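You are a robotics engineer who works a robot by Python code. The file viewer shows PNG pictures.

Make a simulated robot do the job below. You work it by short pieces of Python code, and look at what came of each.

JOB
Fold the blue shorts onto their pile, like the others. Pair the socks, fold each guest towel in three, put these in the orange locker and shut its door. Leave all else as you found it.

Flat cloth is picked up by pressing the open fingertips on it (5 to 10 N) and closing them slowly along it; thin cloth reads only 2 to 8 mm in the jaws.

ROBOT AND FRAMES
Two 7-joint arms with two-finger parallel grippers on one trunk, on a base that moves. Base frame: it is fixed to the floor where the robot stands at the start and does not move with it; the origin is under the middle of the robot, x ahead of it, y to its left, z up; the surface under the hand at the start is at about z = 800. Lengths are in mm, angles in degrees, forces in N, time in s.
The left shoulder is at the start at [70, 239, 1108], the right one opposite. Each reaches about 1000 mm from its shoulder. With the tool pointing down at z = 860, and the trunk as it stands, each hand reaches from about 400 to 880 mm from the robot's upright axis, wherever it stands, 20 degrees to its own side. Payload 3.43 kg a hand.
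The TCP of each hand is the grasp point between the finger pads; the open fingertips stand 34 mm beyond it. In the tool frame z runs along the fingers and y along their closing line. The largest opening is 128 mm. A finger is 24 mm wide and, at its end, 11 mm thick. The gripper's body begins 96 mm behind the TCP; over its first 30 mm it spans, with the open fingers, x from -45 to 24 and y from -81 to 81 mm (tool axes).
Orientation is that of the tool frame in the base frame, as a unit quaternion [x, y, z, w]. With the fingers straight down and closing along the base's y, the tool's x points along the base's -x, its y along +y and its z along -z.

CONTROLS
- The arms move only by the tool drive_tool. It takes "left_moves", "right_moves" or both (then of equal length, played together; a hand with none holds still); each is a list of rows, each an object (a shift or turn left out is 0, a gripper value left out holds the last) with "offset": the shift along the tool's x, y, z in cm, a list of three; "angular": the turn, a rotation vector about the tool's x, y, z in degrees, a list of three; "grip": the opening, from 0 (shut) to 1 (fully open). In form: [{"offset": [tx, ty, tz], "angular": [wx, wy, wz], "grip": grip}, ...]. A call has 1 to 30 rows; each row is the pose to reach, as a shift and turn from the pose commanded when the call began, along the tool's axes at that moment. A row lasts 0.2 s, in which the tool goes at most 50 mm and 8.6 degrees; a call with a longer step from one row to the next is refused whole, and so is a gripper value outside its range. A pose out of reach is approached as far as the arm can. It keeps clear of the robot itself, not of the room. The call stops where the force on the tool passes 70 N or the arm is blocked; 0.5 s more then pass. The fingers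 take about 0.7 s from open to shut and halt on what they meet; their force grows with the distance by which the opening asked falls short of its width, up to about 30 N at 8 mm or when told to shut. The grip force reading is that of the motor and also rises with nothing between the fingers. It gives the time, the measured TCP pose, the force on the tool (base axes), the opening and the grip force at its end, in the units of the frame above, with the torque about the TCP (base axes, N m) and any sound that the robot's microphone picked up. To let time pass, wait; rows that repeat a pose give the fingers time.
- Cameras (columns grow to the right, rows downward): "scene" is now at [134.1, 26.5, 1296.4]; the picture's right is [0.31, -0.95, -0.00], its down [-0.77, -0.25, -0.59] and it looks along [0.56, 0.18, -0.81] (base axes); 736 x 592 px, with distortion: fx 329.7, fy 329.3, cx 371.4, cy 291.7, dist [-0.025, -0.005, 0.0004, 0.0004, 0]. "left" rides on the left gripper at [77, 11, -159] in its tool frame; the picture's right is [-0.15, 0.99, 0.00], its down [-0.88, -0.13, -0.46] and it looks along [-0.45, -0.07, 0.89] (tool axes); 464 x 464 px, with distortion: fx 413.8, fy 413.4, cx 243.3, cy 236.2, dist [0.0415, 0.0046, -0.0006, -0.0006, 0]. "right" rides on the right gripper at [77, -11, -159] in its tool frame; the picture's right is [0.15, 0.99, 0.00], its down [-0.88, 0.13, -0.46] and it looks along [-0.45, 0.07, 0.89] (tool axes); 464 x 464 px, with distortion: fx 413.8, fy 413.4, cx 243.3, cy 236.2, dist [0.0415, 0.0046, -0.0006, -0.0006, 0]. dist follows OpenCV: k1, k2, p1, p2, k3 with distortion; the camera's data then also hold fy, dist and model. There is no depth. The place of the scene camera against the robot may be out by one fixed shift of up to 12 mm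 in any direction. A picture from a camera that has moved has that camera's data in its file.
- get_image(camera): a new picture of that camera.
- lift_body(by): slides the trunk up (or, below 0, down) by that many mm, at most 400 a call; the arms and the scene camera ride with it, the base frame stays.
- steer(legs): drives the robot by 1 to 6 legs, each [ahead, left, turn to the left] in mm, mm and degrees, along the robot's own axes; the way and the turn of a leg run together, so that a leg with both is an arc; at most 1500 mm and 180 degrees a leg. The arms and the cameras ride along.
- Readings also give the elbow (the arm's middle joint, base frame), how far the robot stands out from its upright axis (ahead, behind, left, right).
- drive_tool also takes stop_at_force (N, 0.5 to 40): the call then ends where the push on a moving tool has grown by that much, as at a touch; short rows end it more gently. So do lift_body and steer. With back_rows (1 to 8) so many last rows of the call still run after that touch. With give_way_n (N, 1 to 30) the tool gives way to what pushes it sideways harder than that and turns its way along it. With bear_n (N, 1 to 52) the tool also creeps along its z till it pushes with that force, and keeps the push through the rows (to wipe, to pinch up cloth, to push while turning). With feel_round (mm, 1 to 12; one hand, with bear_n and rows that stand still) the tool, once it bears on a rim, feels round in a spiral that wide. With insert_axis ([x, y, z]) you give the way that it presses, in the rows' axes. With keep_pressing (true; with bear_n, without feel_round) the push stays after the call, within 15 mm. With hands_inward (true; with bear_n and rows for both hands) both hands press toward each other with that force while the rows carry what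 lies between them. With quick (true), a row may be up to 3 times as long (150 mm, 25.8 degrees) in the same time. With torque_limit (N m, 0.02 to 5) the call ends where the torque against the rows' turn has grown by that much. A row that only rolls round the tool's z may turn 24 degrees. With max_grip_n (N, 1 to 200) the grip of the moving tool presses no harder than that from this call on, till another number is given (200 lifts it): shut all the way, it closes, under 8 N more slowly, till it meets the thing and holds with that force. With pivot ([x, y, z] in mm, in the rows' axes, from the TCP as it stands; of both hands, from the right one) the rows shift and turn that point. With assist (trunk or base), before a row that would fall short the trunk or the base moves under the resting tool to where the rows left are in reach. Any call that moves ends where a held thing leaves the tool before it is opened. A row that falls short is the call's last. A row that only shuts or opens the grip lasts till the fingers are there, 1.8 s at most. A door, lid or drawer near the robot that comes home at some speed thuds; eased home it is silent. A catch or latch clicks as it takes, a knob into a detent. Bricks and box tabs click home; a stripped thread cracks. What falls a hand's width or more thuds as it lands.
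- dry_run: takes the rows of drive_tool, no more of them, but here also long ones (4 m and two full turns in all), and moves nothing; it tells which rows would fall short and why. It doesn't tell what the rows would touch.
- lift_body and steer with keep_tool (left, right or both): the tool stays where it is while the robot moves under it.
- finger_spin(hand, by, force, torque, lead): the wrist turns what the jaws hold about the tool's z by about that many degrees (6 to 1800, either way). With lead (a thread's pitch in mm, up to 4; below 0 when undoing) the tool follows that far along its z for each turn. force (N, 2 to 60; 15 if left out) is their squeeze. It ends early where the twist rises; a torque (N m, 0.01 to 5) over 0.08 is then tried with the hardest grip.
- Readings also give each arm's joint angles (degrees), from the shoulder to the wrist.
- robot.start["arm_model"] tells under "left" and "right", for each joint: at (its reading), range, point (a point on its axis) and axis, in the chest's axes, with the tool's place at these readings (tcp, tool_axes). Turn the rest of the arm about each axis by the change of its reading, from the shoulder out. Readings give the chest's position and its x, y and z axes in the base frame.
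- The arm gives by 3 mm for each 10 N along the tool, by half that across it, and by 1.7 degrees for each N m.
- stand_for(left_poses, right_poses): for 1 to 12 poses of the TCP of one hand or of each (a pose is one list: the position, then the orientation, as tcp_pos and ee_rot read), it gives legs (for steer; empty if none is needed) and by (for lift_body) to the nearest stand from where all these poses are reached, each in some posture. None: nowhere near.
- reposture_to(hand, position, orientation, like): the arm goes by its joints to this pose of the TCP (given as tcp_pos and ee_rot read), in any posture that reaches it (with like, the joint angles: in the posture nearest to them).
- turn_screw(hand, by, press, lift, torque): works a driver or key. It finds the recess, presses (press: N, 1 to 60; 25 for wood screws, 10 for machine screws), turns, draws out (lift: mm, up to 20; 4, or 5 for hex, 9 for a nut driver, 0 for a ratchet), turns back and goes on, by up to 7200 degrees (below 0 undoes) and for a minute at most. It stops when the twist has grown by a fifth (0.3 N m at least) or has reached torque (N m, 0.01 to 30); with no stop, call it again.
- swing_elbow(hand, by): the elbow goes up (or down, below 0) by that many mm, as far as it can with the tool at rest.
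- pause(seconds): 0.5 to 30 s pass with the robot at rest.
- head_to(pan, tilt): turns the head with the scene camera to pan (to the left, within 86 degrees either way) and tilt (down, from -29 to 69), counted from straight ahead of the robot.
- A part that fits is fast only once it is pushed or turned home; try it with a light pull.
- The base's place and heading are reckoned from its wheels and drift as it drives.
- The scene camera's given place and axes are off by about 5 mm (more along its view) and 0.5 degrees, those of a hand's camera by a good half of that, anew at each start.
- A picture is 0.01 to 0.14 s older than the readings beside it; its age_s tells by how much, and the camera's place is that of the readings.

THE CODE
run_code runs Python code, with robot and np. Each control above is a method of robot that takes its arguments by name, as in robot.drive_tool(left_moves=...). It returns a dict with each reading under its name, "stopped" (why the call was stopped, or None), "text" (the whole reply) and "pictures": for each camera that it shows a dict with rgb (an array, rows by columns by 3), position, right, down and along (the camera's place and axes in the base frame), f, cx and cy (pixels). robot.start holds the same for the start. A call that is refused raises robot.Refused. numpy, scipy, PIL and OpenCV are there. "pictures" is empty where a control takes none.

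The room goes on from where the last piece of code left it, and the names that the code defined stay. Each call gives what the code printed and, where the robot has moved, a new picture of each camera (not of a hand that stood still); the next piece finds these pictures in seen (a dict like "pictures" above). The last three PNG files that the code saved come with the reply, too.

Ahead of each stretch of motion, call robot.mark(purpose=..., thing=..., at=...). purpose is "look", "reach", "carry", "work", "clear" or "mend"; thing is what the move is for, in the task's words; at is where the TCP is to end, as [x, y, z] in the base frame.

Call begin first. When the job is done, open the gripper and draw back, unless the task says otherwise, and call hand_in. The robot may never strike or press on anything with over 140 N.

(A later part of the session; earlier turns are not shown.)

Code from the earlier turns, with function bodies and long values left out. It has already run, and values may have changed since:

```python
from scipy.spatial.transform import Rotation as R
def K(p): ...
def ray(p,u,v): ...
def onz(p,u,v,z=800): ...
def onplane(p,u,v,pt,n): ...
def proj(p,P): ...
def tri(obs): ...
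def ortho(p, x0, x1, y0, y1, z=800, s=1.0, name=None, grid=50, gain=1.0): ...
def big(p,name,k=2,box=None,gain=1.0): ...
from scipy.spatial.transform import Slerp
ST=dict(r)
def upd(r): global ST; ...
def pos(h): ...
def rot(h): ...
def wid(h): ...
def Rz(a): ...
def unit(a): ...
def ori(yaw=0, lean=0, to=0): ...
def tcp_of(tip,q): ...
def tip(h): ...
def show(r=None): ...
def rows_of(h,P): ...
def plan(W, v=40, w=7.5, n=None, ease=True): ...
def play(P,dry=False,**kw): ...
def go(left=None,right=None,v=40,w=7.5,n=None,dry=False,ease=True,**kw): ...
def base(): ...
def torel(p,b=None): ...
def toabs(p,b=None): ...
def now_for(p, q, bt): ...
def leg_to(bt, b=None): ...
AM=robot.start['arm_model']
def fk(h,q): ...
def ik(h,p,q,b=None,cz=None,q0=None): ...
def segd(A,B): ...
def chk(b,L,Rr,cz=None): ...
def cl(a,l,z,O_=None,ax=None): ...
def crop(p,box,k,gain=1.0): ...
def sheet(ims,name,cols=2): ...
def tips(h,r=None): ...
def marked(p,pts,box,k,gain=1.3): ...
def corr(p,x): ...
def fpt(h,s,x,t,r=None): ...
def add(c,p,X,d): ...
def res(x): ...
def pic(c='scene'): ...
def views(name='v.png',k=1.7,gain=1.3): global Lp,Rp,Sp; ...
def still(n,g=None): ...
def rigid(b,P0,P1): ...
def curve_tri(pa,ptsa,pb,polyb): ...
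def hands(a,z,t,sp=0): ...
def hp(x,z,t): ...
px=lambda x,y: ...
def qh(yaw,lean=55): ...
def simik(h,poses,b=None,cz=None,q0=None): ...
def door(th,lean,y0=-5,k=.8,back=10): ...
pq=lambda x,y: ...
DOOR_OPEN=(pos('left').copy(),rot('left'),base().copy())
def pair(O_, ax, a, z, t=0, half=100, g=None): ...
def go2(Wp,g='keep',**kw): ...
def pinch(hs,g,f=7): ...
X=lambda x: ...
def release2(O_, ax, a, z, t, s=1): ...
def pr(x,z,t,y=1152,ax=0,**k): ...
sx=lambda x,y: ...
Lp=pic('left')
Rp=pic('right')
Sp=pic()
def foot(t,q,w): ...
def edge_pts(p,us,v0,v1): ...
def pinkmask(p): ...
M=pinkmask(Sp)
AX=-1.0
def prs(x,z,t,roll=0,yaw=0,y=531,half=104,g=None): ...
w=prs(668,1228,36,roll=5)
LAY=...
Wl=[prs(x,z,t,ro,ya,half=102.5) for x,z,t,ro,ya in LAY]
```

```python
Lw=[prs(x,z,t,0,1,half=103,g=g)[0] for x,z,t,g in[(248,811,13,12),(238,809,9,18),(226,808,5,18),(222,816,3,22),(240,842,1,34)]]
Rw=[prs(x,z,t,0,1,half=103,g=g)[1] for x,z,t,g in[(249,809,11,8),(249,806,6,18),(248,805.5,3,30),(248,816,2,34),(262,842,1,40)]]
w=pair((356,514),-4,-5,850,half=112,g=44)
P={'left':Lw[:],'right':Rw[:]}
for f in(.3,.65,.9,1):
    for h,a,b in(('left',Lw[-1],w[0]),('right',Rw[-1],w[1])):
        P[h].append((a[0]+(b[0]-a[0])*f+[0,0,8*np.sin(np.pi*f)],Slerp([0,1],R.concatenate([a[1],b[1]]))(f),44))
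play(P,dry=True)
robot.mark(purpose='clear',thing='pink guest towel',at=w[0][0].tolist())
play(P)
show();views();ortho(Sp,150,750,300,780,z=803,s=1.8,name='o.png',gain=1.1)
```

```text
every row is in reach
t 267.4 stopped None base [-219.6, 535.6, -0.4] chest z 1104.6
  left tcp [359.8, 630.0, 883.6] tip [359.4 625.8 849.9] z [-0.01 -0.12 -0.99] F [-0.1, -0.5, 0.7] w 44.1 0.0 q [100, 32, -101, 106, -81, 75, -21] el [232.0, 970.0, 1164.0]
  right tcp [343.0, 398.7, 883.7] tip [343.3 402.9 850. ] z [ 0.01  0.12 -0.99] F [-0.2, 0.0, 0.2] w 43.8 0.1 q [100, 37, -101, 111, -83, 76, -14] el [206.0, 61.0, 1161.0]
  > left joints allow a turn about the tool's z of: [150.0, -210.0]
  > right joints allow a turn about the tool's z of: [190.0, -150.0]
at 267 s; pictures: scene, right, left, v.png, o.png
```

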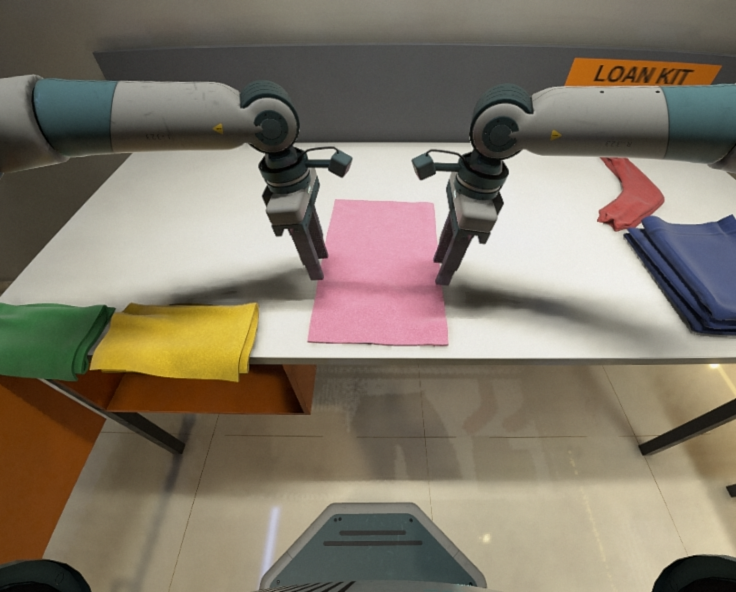

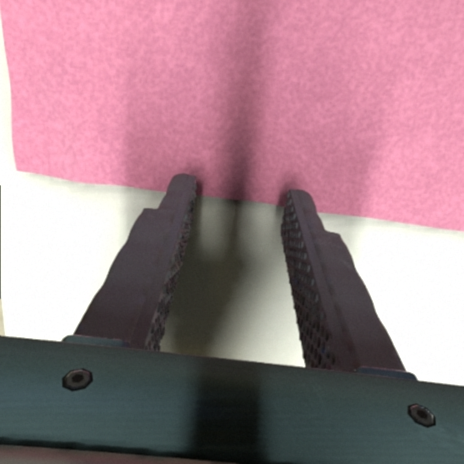

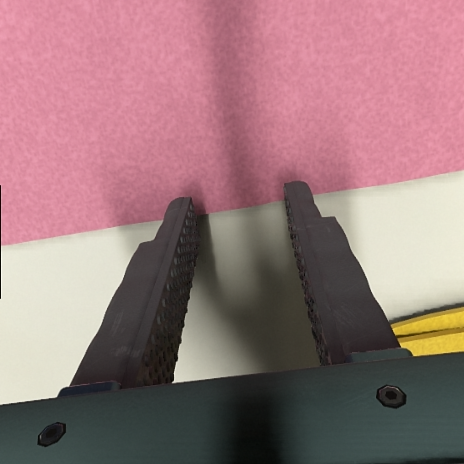

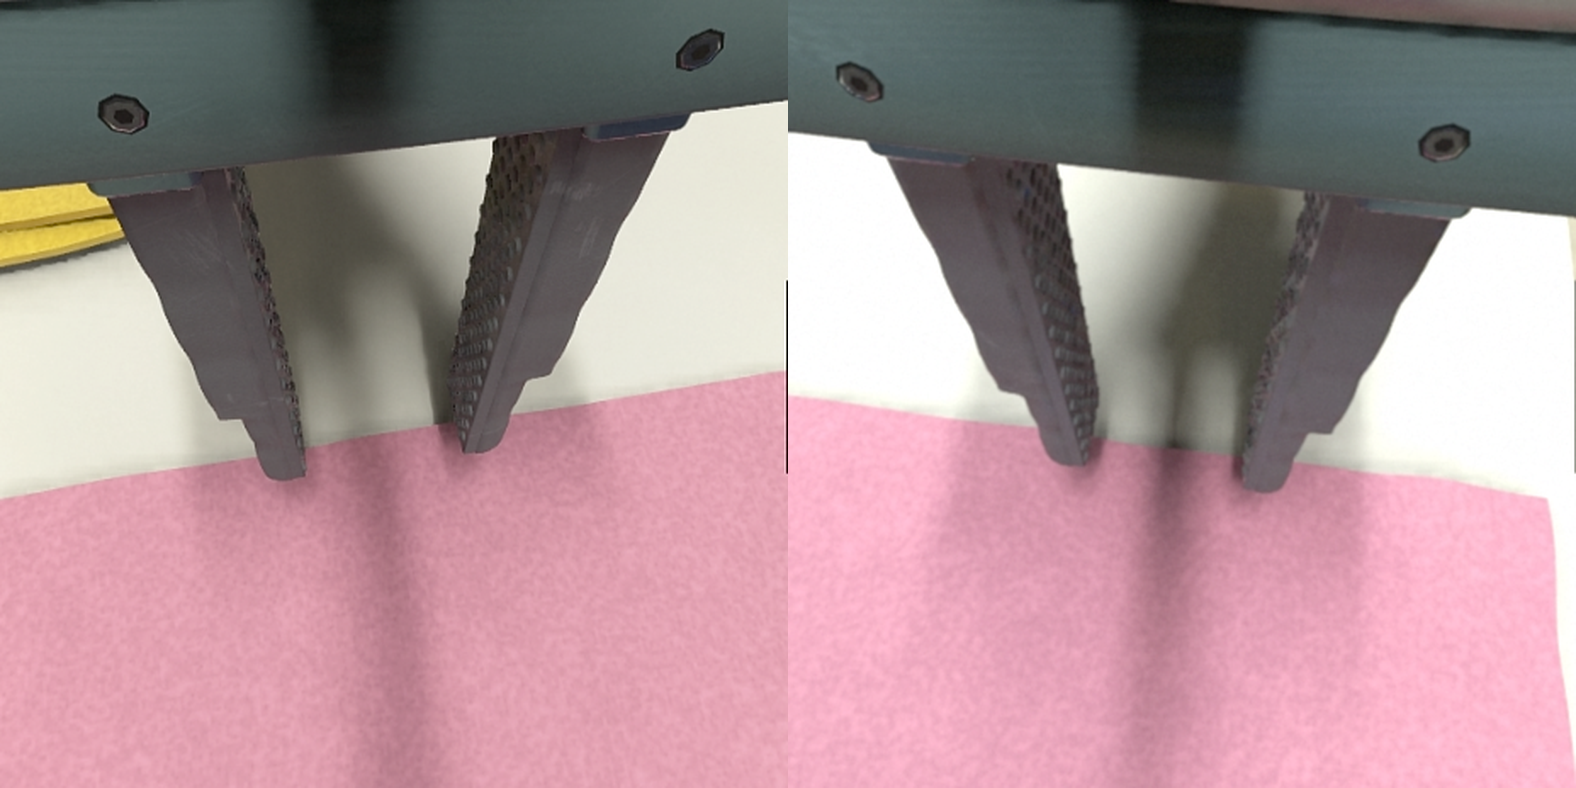

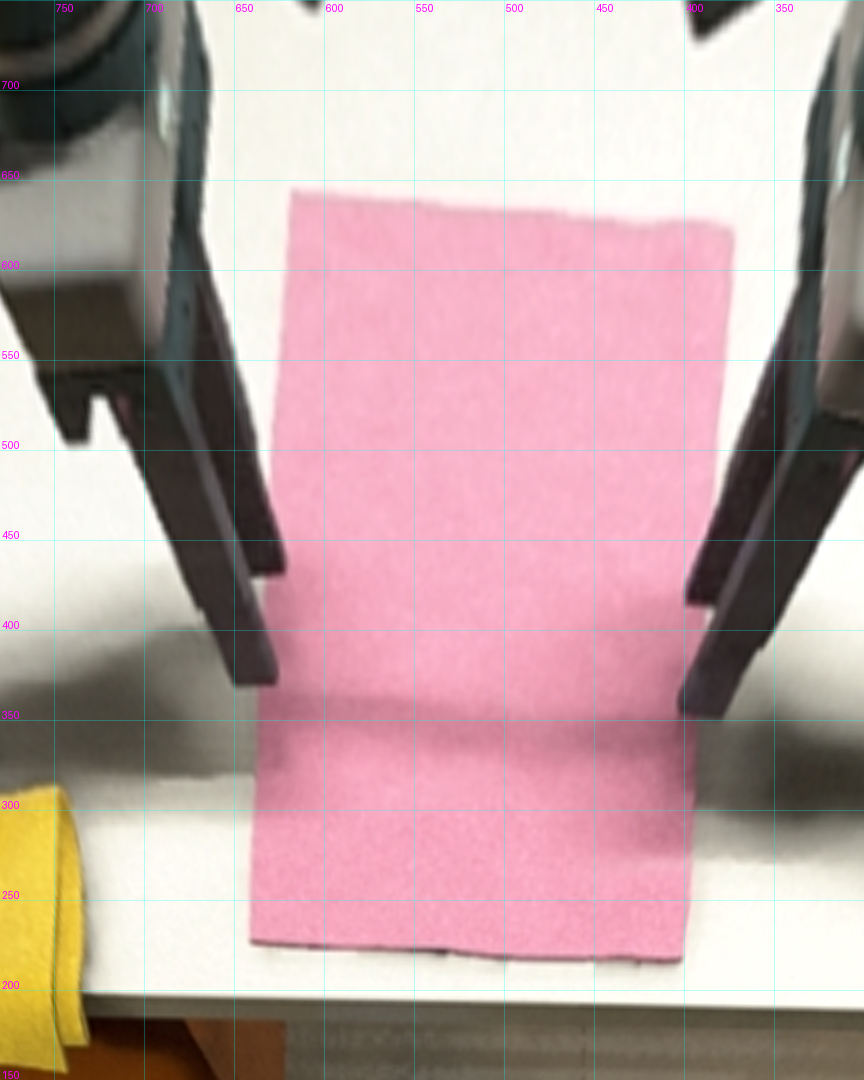

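```python
print([onz(Rp,u,v,803).round(1) for u,v in[(16,170),(0,10),(240,200),(460,229)]])
print([onz(Lp,u,v,803).round(1) for u,v in[(2,243),(245,208),(460,171)]])
```

```text
[array([213.7, 401.2, 803. ]), array([215.9, 482.7, 803. ]), array([344.2, 393.3, 803. ]), array([481.3, 384.6, 803. ])]
[array([514.5, 628.4, 803. ]), array([361.4, 638.1, 803. ]), array([234.5, 643. , 803. ])]
at 267 s; pictures: none, as the robot has not moved
```

```python
O=(357.5,515.5);ax=-3.2
w=pair(O,ax,0,811,half=100,g=44)
robot.mark(purpose='reach',thing='pink guest towel',at=w[0][0].tolist())
go2([w],v=20)
upd(robot.drive_tool(left_moves=still(5),right_moves=still(5),bear_n=7));show()
r=pinch(('left','right'),[33,22,12,0])
views()
```

```text
t 270.3 stopped None base [-219.6, 535.6, -0.4] chest z 1105.3
  left tcp [362.7, 619.2, 839.0] tip [362.5 615.1 805.2] z [-0.01 -0.12 -0.99] F [0.7, 0.3, 3.7] w 44.1 0.0 q [97, 30, -104, 105, -85, 72, -19] el [241.0, 957.0, 1143.0]
  right tcp [351.7, 411.9, 838.5] tip [352.  416.  804.7] z [ 0.01  0.12 -0.99] F [0.2, 0.0, 7.0] w 43.8 0.5 q [96, 35, -102, 109, -87, 73, -14] el [219.0, 76.0, 1135.0]
  > left joints allow a turn about the tool's z of: [150.0, -190.0]
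  > right joints allow a turn about the tool's z of: [200.0, -150.0]
t 272.7 stopped None base [-219.6, 535.6, -0.4] chest z 1105.2
  left tcp [362.5, 618.4, 838.6] tip [362.4 614.4 804.8] z [-0.   -0.12 -0.99] F [-0.1, 0.7, 6.9] w 4.5 30.1 q [97, 30, -104, 105, -85, 72, -19] el [242.0, 956.0, 1142.0]
  right tcp [352.4, 412.5, 838.6] tip [352.8 416.5 804.8] z [ 0.01  0.12 -0.99] F [0.6, 0.5, 6.3] w 4.5 30.0 q [96, 34, -102, 109, -87, 73, -14] el [219.0, 77.0, 1135.0]
  > left joints allow a turn about the tool's z of: [150.0, -190.0]
  > right joints allow a turn about the tool's z of: [200.0, -150.0]
at 273 s; pictures: scene, right, left, v.png
```

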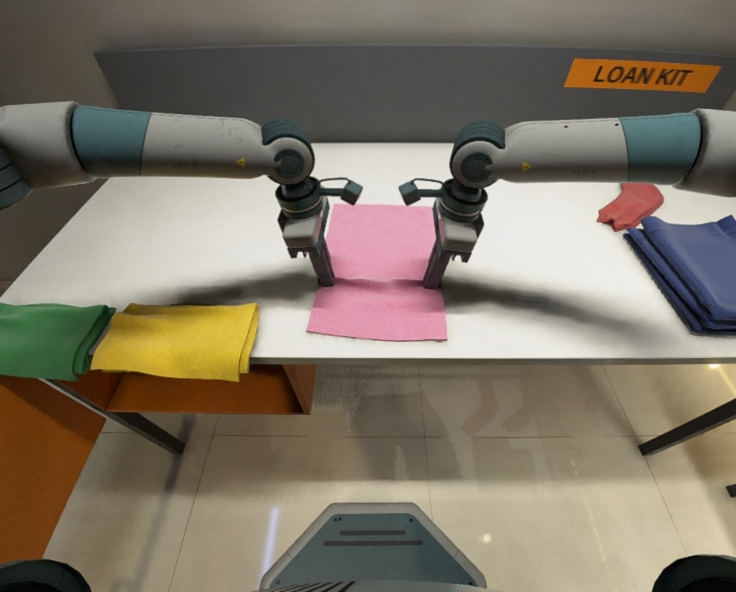

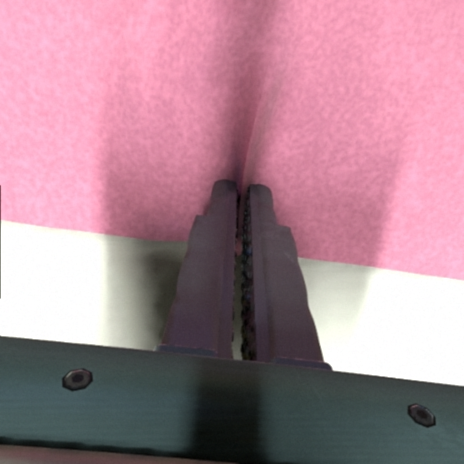

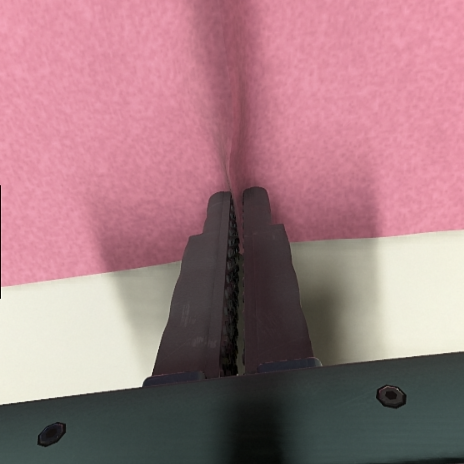

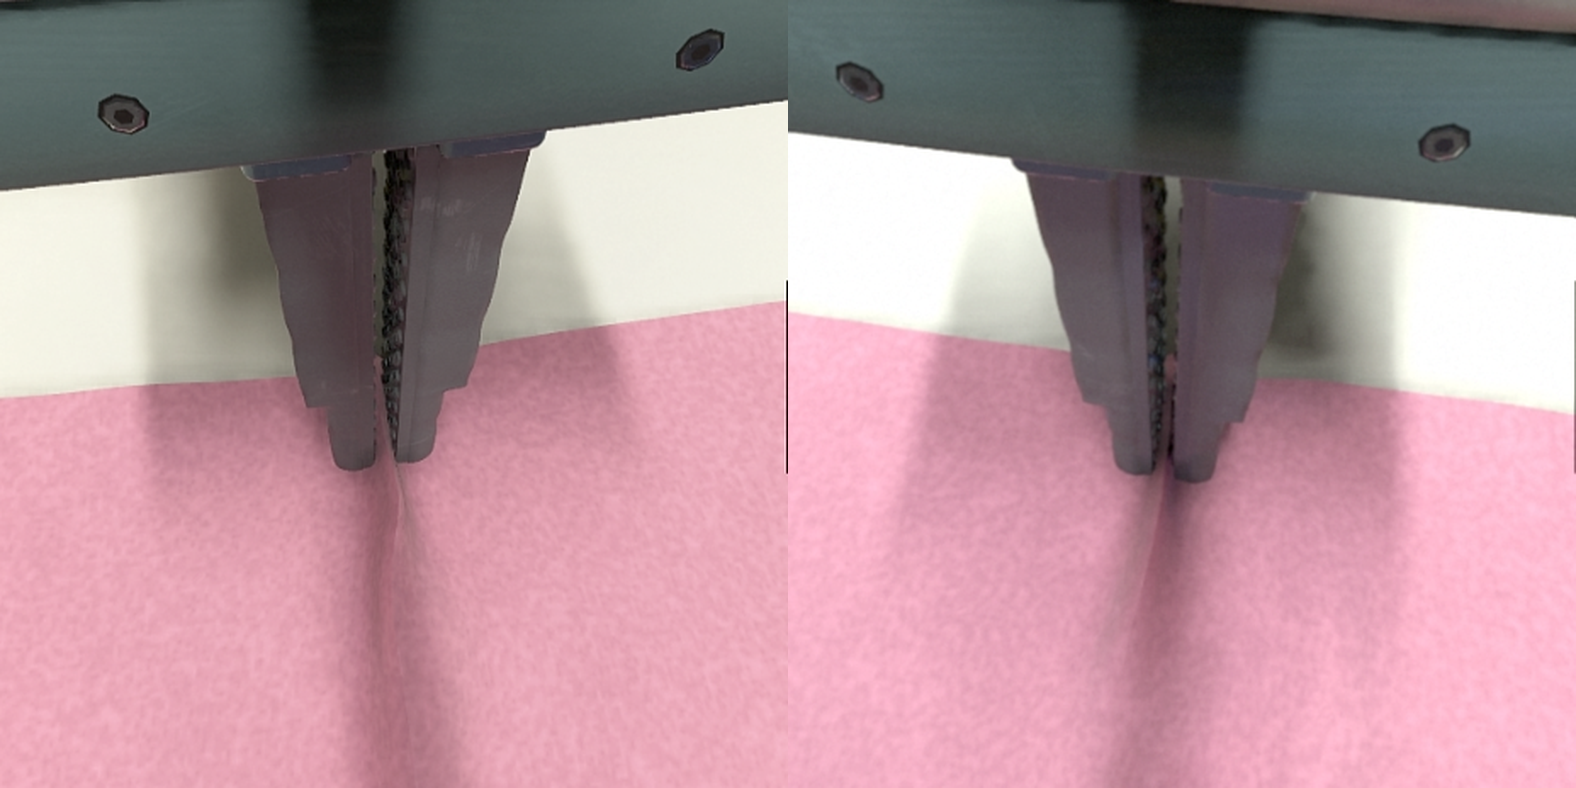

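```python
W1=[pr(357,880,0,y=516,ax=-3),pr(332,935,-2,y=517,ax=-2.5),pr(262,937,-8,y=519,ax=-1.5),pr(158,931,-14,y=520,ax=-1),pr(115,929,-17,y=520,ax=-1)]
go2(W1,g=0,v=26,dry=True)
robot.mark(purpose='work',thing='pink guest towel',at=W1[-1][0][0].tolist())
go2(W1,g=0,v=26)
show();views();ortho(Sp,50,450,300,780,z=803,s=2,name='o.png',gain=1.1)
```

```text
every row is in reach
t 276.5 stopped None base [-219.6, 535.6, -0.4] chest z 1104.6
  left tcp [127.7, 624.1, 960.1] tip [117.7 620.  927.9] z [-0.29 -0.12 -0.95] F [0.3, 0.3, 0.6] w 4.2 30.5 q [108, 35, -95, 134, -60, 74, 5] el [209.0, 990.0, 1216.0]
  right tcp [123.0, 415.0, 959.1] tip [113.  419.3 926.9] z [-0.29  0.13 -0.95] F [0.4, 0.2, -1.0] w 4.2 29.5 q [107, 39, -94, 136, -60, 77, 5] el [187.0, 48.0, 1205.0]
  > left joints allow a turn about the tool's z of: [190.0, -210.0]
  > right joints allow a turn about the tool's z of: [210.0, -190.0]
at 278 s; pictures: scene, right, left, v.png, o.png
```

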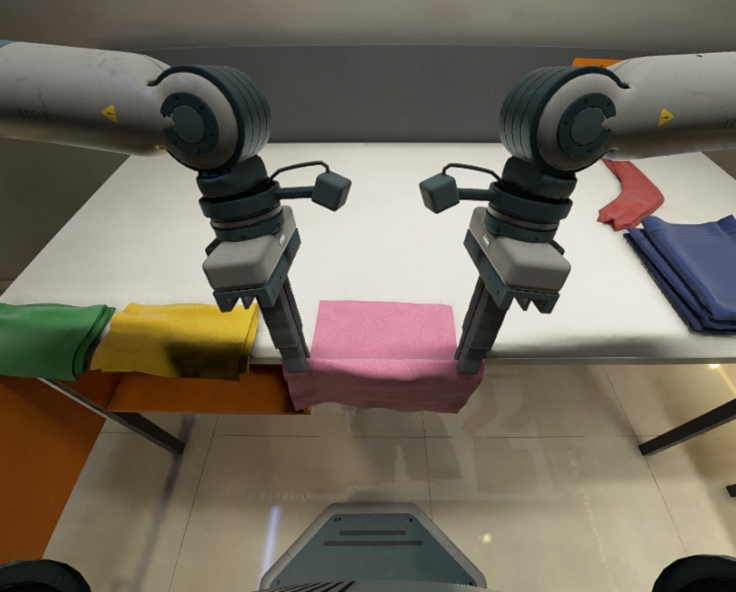

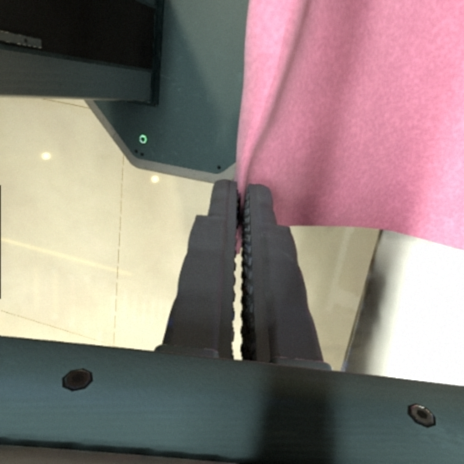

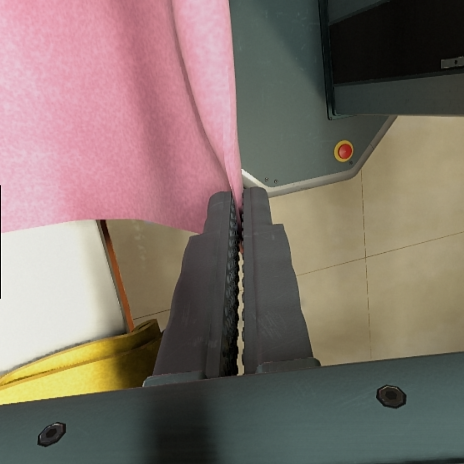

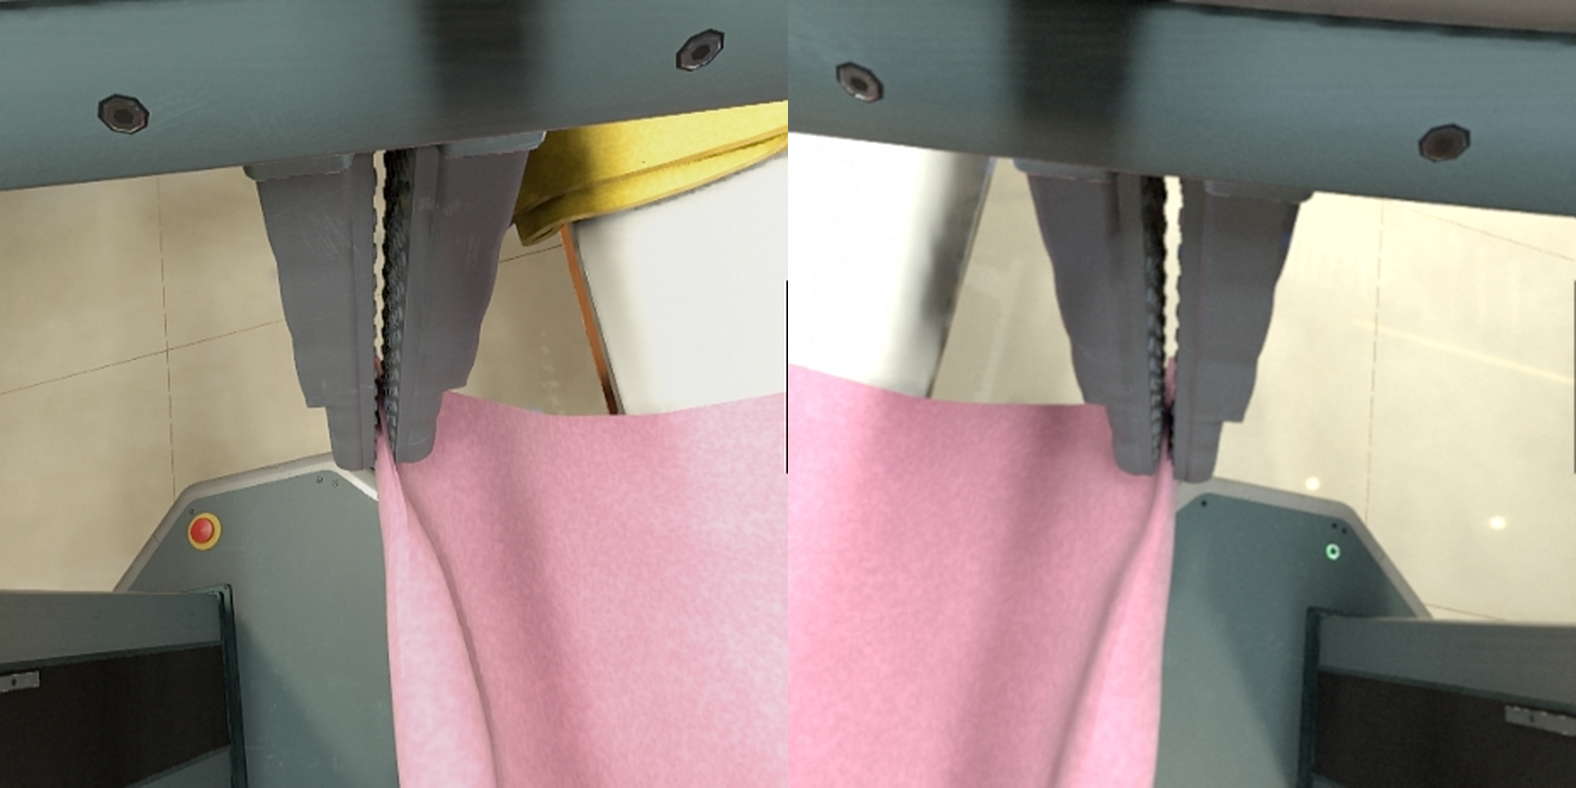

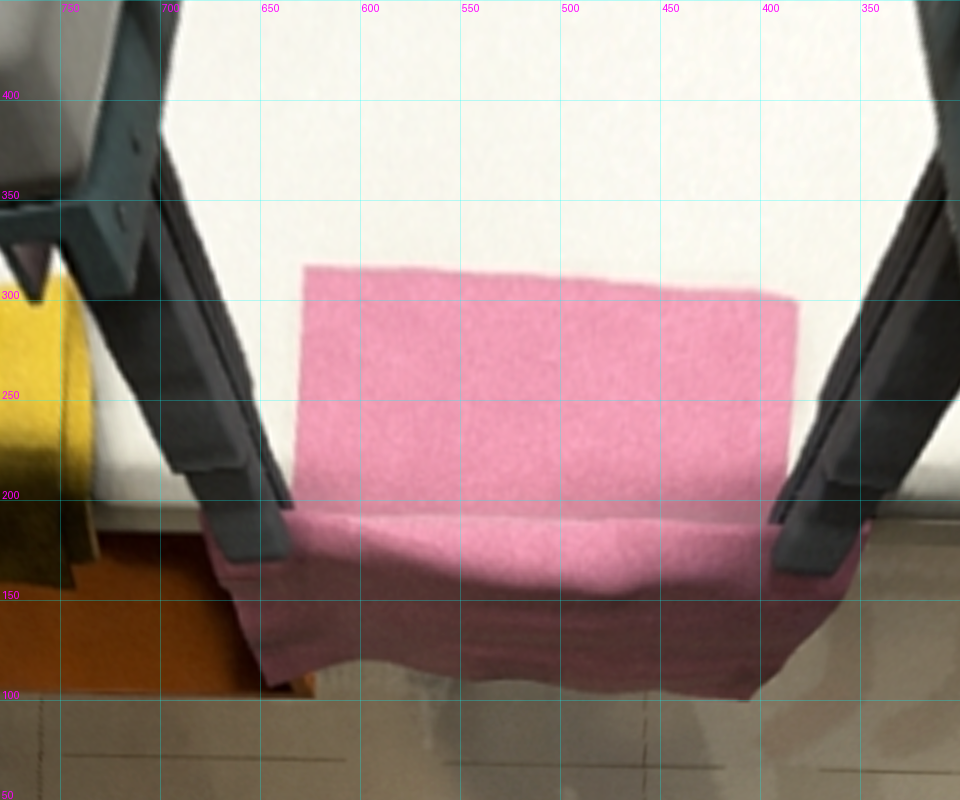

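```python
W2=[pr(108,928,-18,y=519,ax=-1.5),pr(166,921,-24,y=515,ax=-2.5),pr(215,889,-32,y=512,ax=-3),pr(257,845,-41,y=508,ax=-3),pr(282,820,-47,y=506,ax=-3)]
go2(W2,g=0,v=20,dry=True)
robot.mark(purpose='work',thing='pink guest towel',at=W2[-1][0][0].tolist())
go2(W2,g=0,v=20)
show();views();ortho(Sp,50,450,300,780,z=808,s=2,name='o.png',gain=1.1)
```

```text
every row is in reach
t 281.9 stopped None base [-219.6, 535.6, -0.4] chest z 1104.6
  left tcp [311.6, 608.4, 842.5] tip [286.7 605.5 819.5] z [-0.73 -0.08 -0.68] F [-0.2, -0.5, 0.3] w 4.2 30.1 q [87, 19, -101, 75, -48, 100, -35] el [269.0, 883.0, 1079.0]
  right tcp [301.6, 400.9, 842.6] tip [277.3 406.4 819.5] z [-0.72  0.16 -0.68] F [0.7, -0.7, -1.4] w 4.2 29.7 q [86, 28, -100, 81, -49, 99, -32] el [241.0, 119.0, 1076.0]
  > left joints allow a turn about the tool's z of: [140.0, -230.0]
  > right joints allow a turn about the tool's z of: [230.0, -150.0]
at 282 s; pictures: scene, right, left, v.png, o.png
```

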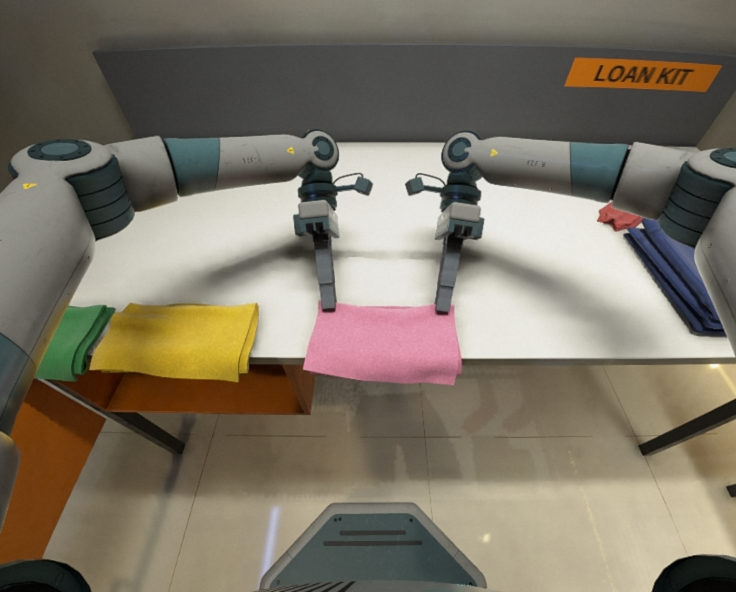

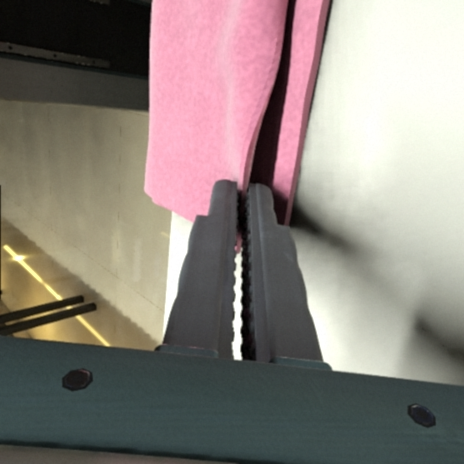

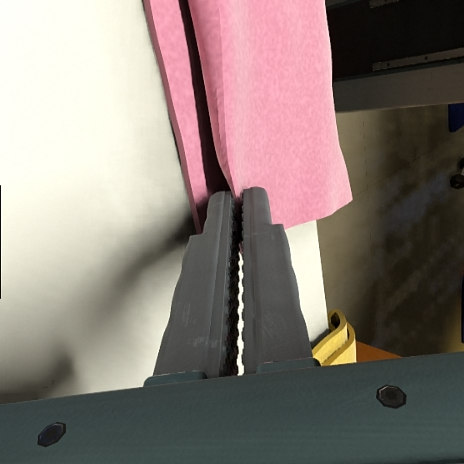

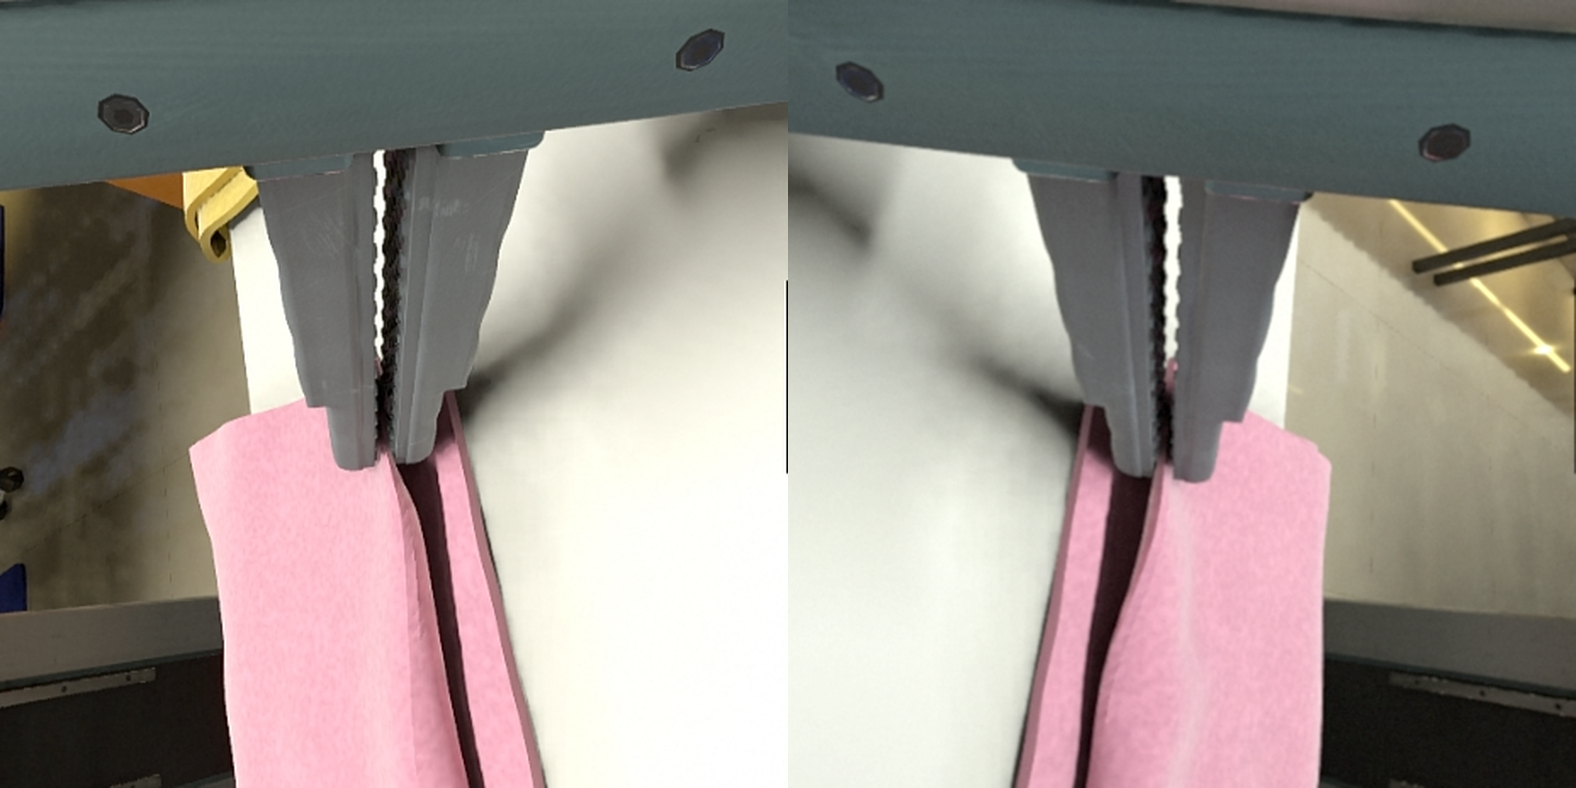

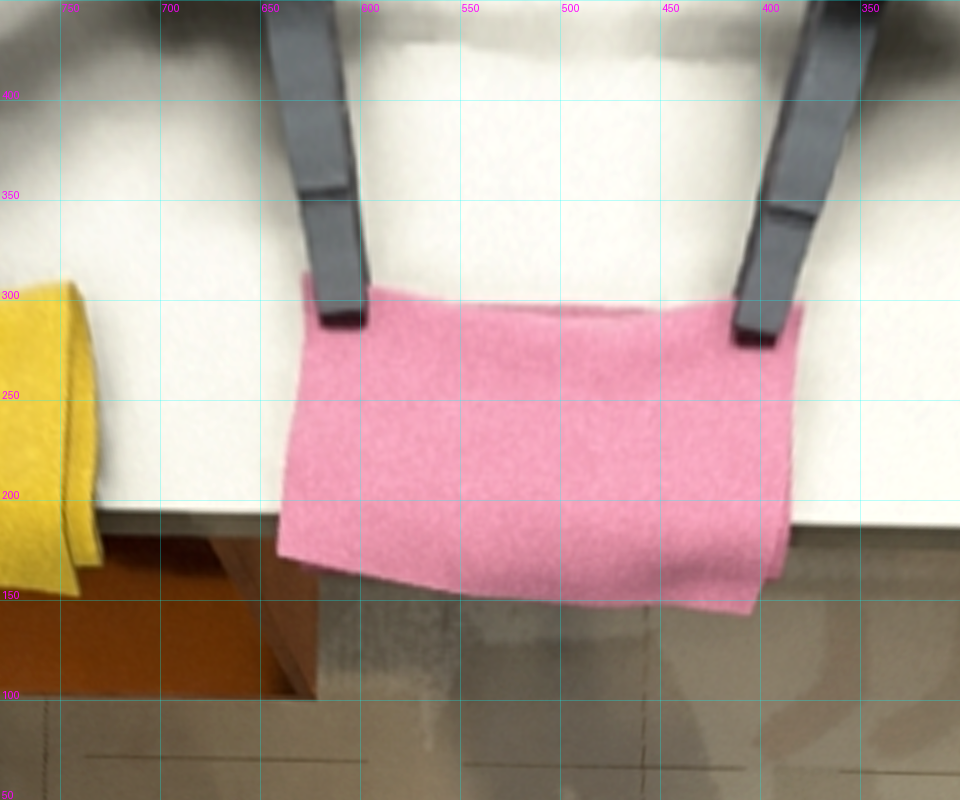

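```python
for h in('left','right'):
    print(h,np.array(AM[h]['range']).tolist())
    pts,Q=fk(h,ST[h+'_joint angles']);print(np.round(pts+[9,0,1108]).tolist())
def hz(h,yaw=0,pitch=15,roll=0,cam='out'):
    # near-horizontal hand, closing axis upright; pitch>0: fingers point down
    z=np.array([np.cos(np.radians(pitch))*np.cos(np.radians(yaw)),np.cos(np.radians(pitch))*np.sin(np.radians(yaw)),-np.sin(np.radians(pitch))])
    s=(1 if h=='left' else -1)*(1 if cam=='out' else -1)
    x=s*unit(yaw+90);y=np.cross(z,x)
    return R.from_rotvec(z*np.radians(roll))*R.from_matrix(np.stack([x,y,z],1))
ortho(Sp,450,960,-330,120,z=806,s=2,name='o.png',gain=1.1)
```

```text
left [[-66.0, 170.0], [-23.0, 147.0], [-147.0, 147.0], [2.0, 144.0], [-164.0, 164.0], [-115.0, 115.0], [-172.0, 172.0]]
[[74.0, 162.0, 1109.0], [75.0, 238.0, 1109.0], [196.0, 281.0, 1104.0], [489.0, 350.0, 1085.0], [575.0, 281.0, 1062.0], [701.0, 97.0, 1013.0], [661.0, 92.0, 975.0], [530.0, 76.0, 851.0]]
right [[-66.0, 170.0], [-23.0, 147.0], [-147.0, 147.0], [2.0, 144.0], [-164.0, 164.0], [-115.0, 115.0], [-172.0, 172.0]]
[[74.0, -164.0, 1108.0], [74.0, -241.0, 1108.0], [188.0, -301.0, 1102.0], [466.0, -415.0, 1080.0], [555.0, -350.0, 1058.0], [690.0, -170.0, 1013.0], [650.0, -161.0, 975.0], [522.0, -132.0, 851.0]]
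at 282 s; pictures: o.png
```

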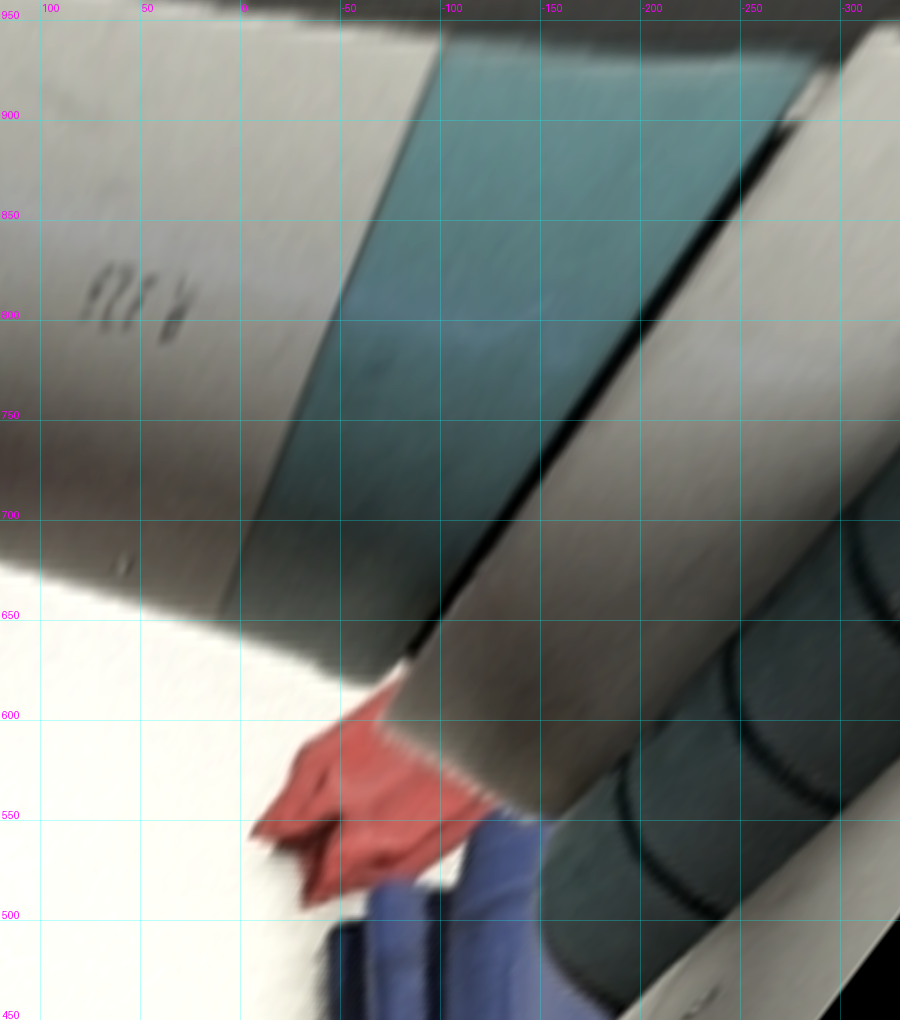

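```python
def two(x,y,z,pitch,g=None,half=92,yaw=0,toe=0):
    o=[]
    for h,s in(('left',1),('right',-1)):
        q=hz(h,yaw-s*toe,pitch);o.append((tcp_of(np.array([x,y,z],float)+s*half*unit(yaw+90),q),q,g))
    return o
def sw(h,p,q,b,cz):
    wr=p-236*q.apply([0,0,1]);s=toabs([74,239 if h=='left' else -239,cz+3],b);return np.linalg.norm(wr-s)
KEY=dict(pink=two(192,510,806,18),pinkup=two(135,510,880,12),yel=two(195,868,806,18),yelup=two(135,868,880,12),green=two(200,1120,806,20,half=70),down=two(130,845,640,5),inn=two(375,845,612,5),laid=two(265,845,500,18))
res=[]
for bx in range(-620,-399,20):
  for by in range(600,861,20):
    for hd in (0,5,10,15):
      for cz in (1105,1055,1005,955,905):
        d=np.array([[sw(h,w[i][0],w[i][1],(bx,by,hd),cz) for i,h in enumerate(('left','right'))] for w in KEY.values()])
        res.append((min(d.min()-335,750-d.max()),bx,by,hd,cz,d.min(),d.max()))
res.sort(reverse=True)
for r_ in res[:12]: print(np.round(r_))
for cz in (1105,1055,1005,955):
    print([np.round(r_).tolist() for r_ in res if r_[4]==cz and r_[3]==0][:2])
```

```text
[  61. -580.  840.    0.  905.  396.  687.]
[  61. -580.  860.    0.  905.  403.  689.]
[  56. -580.  820.    0.  905.  391.  692.]
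[  52. -580.  800.    5.  905.  388.  698.]
[  51. -580.  800.    0.  905.  386.  697.]
[  49. -560.  860.    0.  905.  384.  672.]
[  49. -580.  820.    5.  905.  396.  701.]
[  49. -560.  860.    0.  955.  384.  693.]
[  47. -580.  780.    0.  905.  383.  703.]
[  45. -580.  780.    5.  905.  380.  695.]
[  45. -600.  840.    0.  905.  415.  705.]
[  45. -580.  840.    5.  905.  395.  705.]
[[22.0, -500.0, 840.0, 0.0, 1105.0, 363.0, 728.0], [20.0, -500.0, 860.0, 0.0, 1105.0, 370.0, 730.0]]
[[32.0, -520.0, 860.0, 0.0, 1055.0, 367.0, 714.0], [25.0, -520.0, 840.0, 0.0, 1055.0, 360.0, 712.0]]
[[36.0, -540.0, 860.0, 0.0, 1005.0, 371.0, 702.0], [34.0, -560.0, 840.0, 0.0, 1005.0, 383.0, 716.0]]
[[49.0, -560.0, 860.0, 0.0, 955.0, 384.0, 693.0], [42.0, -560.0, 840.0, 0.0, 955.0, 377.0, 691.0]]
at 282 s; pictures: none, as the robot has not moved
```

```python
BOX=dict(door=((-330,1222,468),(202,1246,773)),table=((195,-500,768),(960,1295,802)),lockR=((219,685,465),(760,707,770)),lockL=((219,1208,465),(760,1230,770)),floor=((219,685,465),(760,1230,483)),ceil=((219,685,755),(760,1230,770)))
def boxd(P,b):
    lo,hi=map(np.array,b);return np.linalg.norm(np.maximum(np.maximum(lo-P,P-hi),0),axis=1)
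def armclear(pts,b):
    A=np.array([toabs(p,b) for p in pts])
    zt=(A[7]-A[6])/np.linalg.norm(A[7]-A[6])
    S=[(np.linspace(A[2],A[3],12),62),(np.linspace(A[3],A[4],5),62),(np.linspace(A[4],A[5],12),55),(np.linspace(A[5],A[7]-150*zt,6),52)]
    return {k:min(boxd(P,bb).min()-r for P,r in S) for k,bb in BOX.items()}
def track(h,poses,b,cz,q0,show_=True,sub=6,names=None):
    out=[];prev=None
    for i,(p,q) in enumerate(poses):
        if prev is not None:
            for f in np.linspace(0,1,sub+1)[1:-1]:
                q0,e,pts=ik(h,prev[0]+(p-prev[0])*f,Slerp([0,1],R.concatenate([prev[1],q]))(f),b,cz,q0)
        q0,e,pts=ik(h,p,q,b,cz,q0);prev=(p,q);c=armclear(pts,b);k=min(c,key=c.get)
        if show_: print('  ',h,(names[i] if names else i),'err %.1f'%e,q0.round().astype(int).tolist(),'el',toabs(pts[3],b).round(),'min',k,round(c[k]),'door',round(c['door']))
        out.append(q0)
    return out
seq=['pink','pinkup','down','inn','laid','down','yel','yelup','down','inn','laid','down','green']
for b,cz in(((-520,740,0),1005),((-540,760,0),955)):
    print(b,cz)
    for i,h in enumerate(('left','right')):
        track(h,[KEY[k][i][:2] for k in seq],b,cz,[60,25,-80,120,10,-70,0],names=seq)
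```

```text
(-520, 740, 0) 1005
   left pink err 0.0 [70, -1, -87, 99, -2, -100, -3] el [-44. 938. 863.] min table 136 door 235
   left pinkup err 0.0 [69, -3, -83, 110, -10, -112, -11] el [-47. 921. 859.] min table 187 door 247
   left down err 0.0 [51, 43, -103, 117, -42, -84, 18] el [-186. 1245.  794.] min door -55 door -55
   left inn err 0.0 [60, 26, -99, 70, -36, -53, 33] el [-102. 1140.  808.] min door 27 door 27
   left laid err 0.0 [54, 31, -102, 82, -29, -58, 27] el [-140. 1171.  777.] min door -11 door -11
   left down err 0.0 [51, 43, -103, 117, -42, -84, 18] el [-186. 1245.  794.] min door -55 door -55
   left yel err 0.0 [75, 49, -93, 128, 1, -78, 2] el [-153. 1283.  930.] min door 81 door 81
   left yelup err 3.3 [76, 52, -89, 141, -1, -89, 0] el [-163. 1296.  942.] min door 102 door 102
   left down err 0.0 [52, 43, -104, 117, -42, -84, 19] el [-186. 1245.  794.] min door -55 door -55
   left inn err 0.0 [60, 26, -99, 70, -36, -53, 33] el [-102. 1140.  808.] min door 27 door 27
   left laid err 0.0 [54, 31, -102, 82, -28, -59, 27] el [-139. 1171.  777.] min door -11 door -11
   left down err 0.0 [51, 43, -103, 117, -42, -84, 19] el [-186. 1245.  794.] min door -55 door -55
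   left green err 0.0 [82, 76, -99, 118, 5, -41, -1] el [-314. 1387.  986.] min door 49 door 49
   right pink err 0.0 [62, 63, -77, 127, 2, -64, -7] el [-245.  132.  912.] min table 136 door 757
   right pinkup err 0.0 [64, 69, -75, 140, 1, -71, -6] el [-274.  112.  936.] min table 215 door 765
   right down err 0.0 [43, 15, -92, 104, -42, -91, 2] el [-157.  417.  701.] min table 220 door 414
   right inn err 0.0 [55, 3, -87, 54, -37, -56, 20] el [-94. 511. 762.] min lockR 1 door 414
   right laid err 0.0 [46, 8, -89, 68, -29, -63, 13] el [-135.  475.  712.] min lockR 85 door 414
   right down err 0.0 [43, 15, -92, 104, -42, -90, 2] el [-157.  417.  701.] min table 220 door 414
   right yel err 0.0 [59, 11, -75, 112, -10, -98, -17] el [-75. 451. 797.] min table 133 door 403
   right yelup err 0.0 [62, 9, -76, 124, -14, -111, -20] el [-62. 466. 817.] min table 196 door 417
   right down err 0.0 [45, 15, -95, 104, -41, -92, 4] el [-147.  418.  711.] min table 220 door 414
   right inn err 0.0 [56, 3, -90, 54, -35, -57, 21] el [-90. 511. 768.] min lockR 1 door 414
   right laid err 0.0 [47, 8, -92, 68, -27, -64, 14] el [-129.  475.  719.] min lockR 85 door 414
   right down err 0.0 [45, 15, -95, 104, -41, -92, 4] el [-147.  418.  710.] min table 220 door 414
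   right green err 27.8 [74, -20, -90, 73, 4, -90, 0] el [-69. 677. 902.] min table 129 door 172
(-540, 760, 0) 955
   left pink err 0.0 [75, -4, -84, 95, 3, -99, -5] el [-54. 938. 852.] min table 136 door 216
   left pinkup err 0.0 [79, -5, -84, 105, 1, -111, -6] el [-49. 926. 883.] min table 195 door 224
   left down err 0.0 [62, 40, -108, 120, -34, -89, 18] el [-164. 1251.  786.] min door -62 door -62
   left inn err 0.0 [67, 25, -104, 72, -28, -55, 31] el [ -98. 1152.  799.] min door 13 door 13
   left laid err 0.0 [62, 30, -107, 86, -21, -61, 26] el [-129. 1185.  768.] min door -25 door -25
   left down err 0.0 [62, 40, -108, 120, -34, -89, 18] el [-164. 1251.  786.] min door -62 door -62
   left yel err 0.0 [85, 46, -97, 126, 9, -79, 3] el [-147. 1285.  930.] min door 83 door 83
   left yelup err 0.0 [89, 48, -94, 139, 8, -90, 3] el [-156. 1296.  955.] min door 115 door 115
   left down err 0.0 [63, 40, -110, 120, -34, -89, 19] el [-159. 1249.  792.] min door -57 door -57
   left inn err 0.0 [68, 25, -105, 72, -28, -55, 32] el [ -95. 1151.  804.] min door 16 door 16
   left laid err 0.0 [63, 30, -109, 86, -20, -62, 27] el [-125. 1183.  773.] min door -23 door -23
   left down err 0.0 [63, 40, -110, 120, -34, -89, 19] el [-159. 1249.  792.] min door -56 door -56
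   left green err 0.0 [96, 73, -108, 118, 13, -44, -4] el [-311. 1399.  967.] min door 49 door 49
   right pink err 0.0 [68, 65, -75, 125, 11, -61, -12] el [-266.  146.  888.] min table 136 door 757
   right pinkup err 0.0 [71, 70, -72, 137, 11, -67, -10] el [-299.  126.  911.] min table 215 door 765
   right down err 0.0 [48, 18, -91, 110, -37, -92, 0] el [-154.  416.  682.] min table 220 door 414
   right inn err 0.0 [59, 7, -86, 60, -32, -56, 15] el [-97. 503. 737.] min lockR 1 door 414
   right laid err 0.0 [50, 12, -88, 75, -23, -65, 8] el [-136.  466.  688.] min lockR 85 door 414
   right down err 0.0 [48, 18, -91, 110, -37, -92, 0] el [-154.  416.  682.] min table 220 door 414
   right yel err 0.0 [65, 13, -73, 113, -3, -98, -17] el [-76. 453. 790.] min table 133 door 403
   right yelup err 0.0 [69, 11, -73, 124, -5, -111, -19] el [-64. 467. 816.] min table 197 door 417
   right down err 0.0 [51, 18, -93, 110, -35, -93, 2] el [-144.  416.  693.] min table 220 door 414
   right inn err 0.0 [60, 7, -89, 60, -30, -57, 16] el [-93. 502. 745.] min lockR 1 door 414
   right laid err 0.0 [52, 12, -91, 75, -22, -66, 10] el [-130.  465.  696.] min lockR 85 door 414
   right down err 0.0 [51, 18, -93, 110, -35, -93, 2] el [-144.  416.  693.] min table 220 door 414
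   right green err 12.5 [81, -20, -90, 71, 12, -90, 0] el [-78. 697. 901.] min table 129 door 157
at 282 s; pictures: none, as the robot has not moved
```

```python
b=base()
w0=pair((357.5,515.5),-3.2,0,805,half=100)
for i,(h,q0,a1,a2) in enumerate((('left',[97,30,-104,105,-85,72,-19],[108,35,-95,134,-60,74,5],[87,19,-101,75,-48,100,-35]),('right',[96,34,-102,109,-87,73,-14],[107,39,-94,136,-60,77,5],[86,28,-100,81,-49,99,-32]))):
    o=track(h,[w0[i][:2]]+[w[i][:2] for w in W1+W2],b,1105,q0,show_=False)
    print(h,o[5].round(),a1);print(h,o[-1].round(),a2)
print(DOOR_OPEN)
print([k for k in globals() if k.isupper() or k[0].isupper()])
print(robot.start['text'][:1500])
```

```text
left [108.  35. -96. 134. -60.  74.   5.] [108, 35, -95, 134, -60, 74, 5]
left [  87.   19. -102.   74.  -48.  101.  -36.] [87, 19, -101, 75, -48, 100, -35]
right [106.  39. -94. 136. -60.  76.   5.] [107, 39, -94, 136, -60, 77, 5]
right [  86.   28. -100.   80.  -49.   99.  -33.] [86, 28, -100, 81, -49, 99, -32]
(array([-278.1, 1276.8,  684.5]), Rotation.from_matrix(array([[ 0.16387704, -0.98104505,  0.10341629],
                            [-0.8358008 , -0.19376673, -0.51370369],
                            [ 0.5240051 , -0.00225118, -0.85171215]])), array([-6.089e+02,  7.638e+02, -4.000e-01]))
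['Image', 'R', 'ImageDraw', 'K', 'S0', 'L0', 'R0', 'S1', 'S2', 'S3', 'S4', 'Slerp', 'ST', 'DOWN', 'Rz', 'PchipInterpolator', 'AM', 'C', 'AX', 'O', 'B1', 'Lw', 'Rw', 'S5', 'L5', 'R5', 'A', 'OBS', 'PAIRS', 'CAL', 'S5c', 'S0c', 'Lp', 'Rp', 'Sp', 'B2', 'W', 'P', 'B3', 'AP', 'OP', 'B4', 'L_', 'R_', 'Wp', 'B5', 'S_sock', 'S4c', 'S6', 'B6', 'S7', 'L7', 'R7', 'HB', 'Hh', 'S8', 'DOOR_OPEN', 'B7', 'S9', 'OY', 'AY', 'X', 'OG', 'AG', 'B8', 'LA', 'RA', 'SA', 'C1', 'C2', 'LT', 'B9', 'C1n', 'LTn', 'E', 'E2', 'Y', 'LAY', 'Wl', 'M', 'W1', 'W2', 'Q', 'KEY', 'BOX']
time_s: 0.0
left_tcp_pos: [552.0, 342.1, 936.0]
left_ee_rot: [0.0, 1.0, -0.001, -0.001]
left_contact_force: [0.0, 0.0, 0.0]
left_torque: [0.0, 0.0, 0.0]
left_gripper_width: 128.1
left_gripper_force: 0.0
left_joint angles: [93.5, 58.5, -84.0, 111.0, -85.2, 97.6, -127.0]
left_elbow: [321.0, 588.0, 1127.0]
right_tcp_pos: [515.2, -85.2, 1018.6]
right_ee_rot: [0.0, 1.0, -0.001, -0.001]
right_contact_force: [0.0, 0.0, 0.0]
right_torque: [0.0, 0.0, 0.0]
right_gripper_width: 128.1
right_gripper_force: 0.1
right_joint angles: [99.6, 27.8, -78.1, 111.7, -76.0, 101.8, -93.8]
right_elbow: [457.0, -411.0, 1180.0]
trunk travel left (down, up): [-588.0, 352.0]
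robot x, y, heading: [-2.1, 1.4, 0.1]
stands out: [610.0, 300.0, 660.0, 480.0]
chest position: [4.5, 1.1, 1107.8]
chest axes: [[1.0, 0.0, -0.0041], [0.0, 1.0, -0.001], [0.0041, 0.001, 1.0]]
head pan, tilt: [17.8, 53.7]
at 282 s; pictures: none, as the robot has not moved
```

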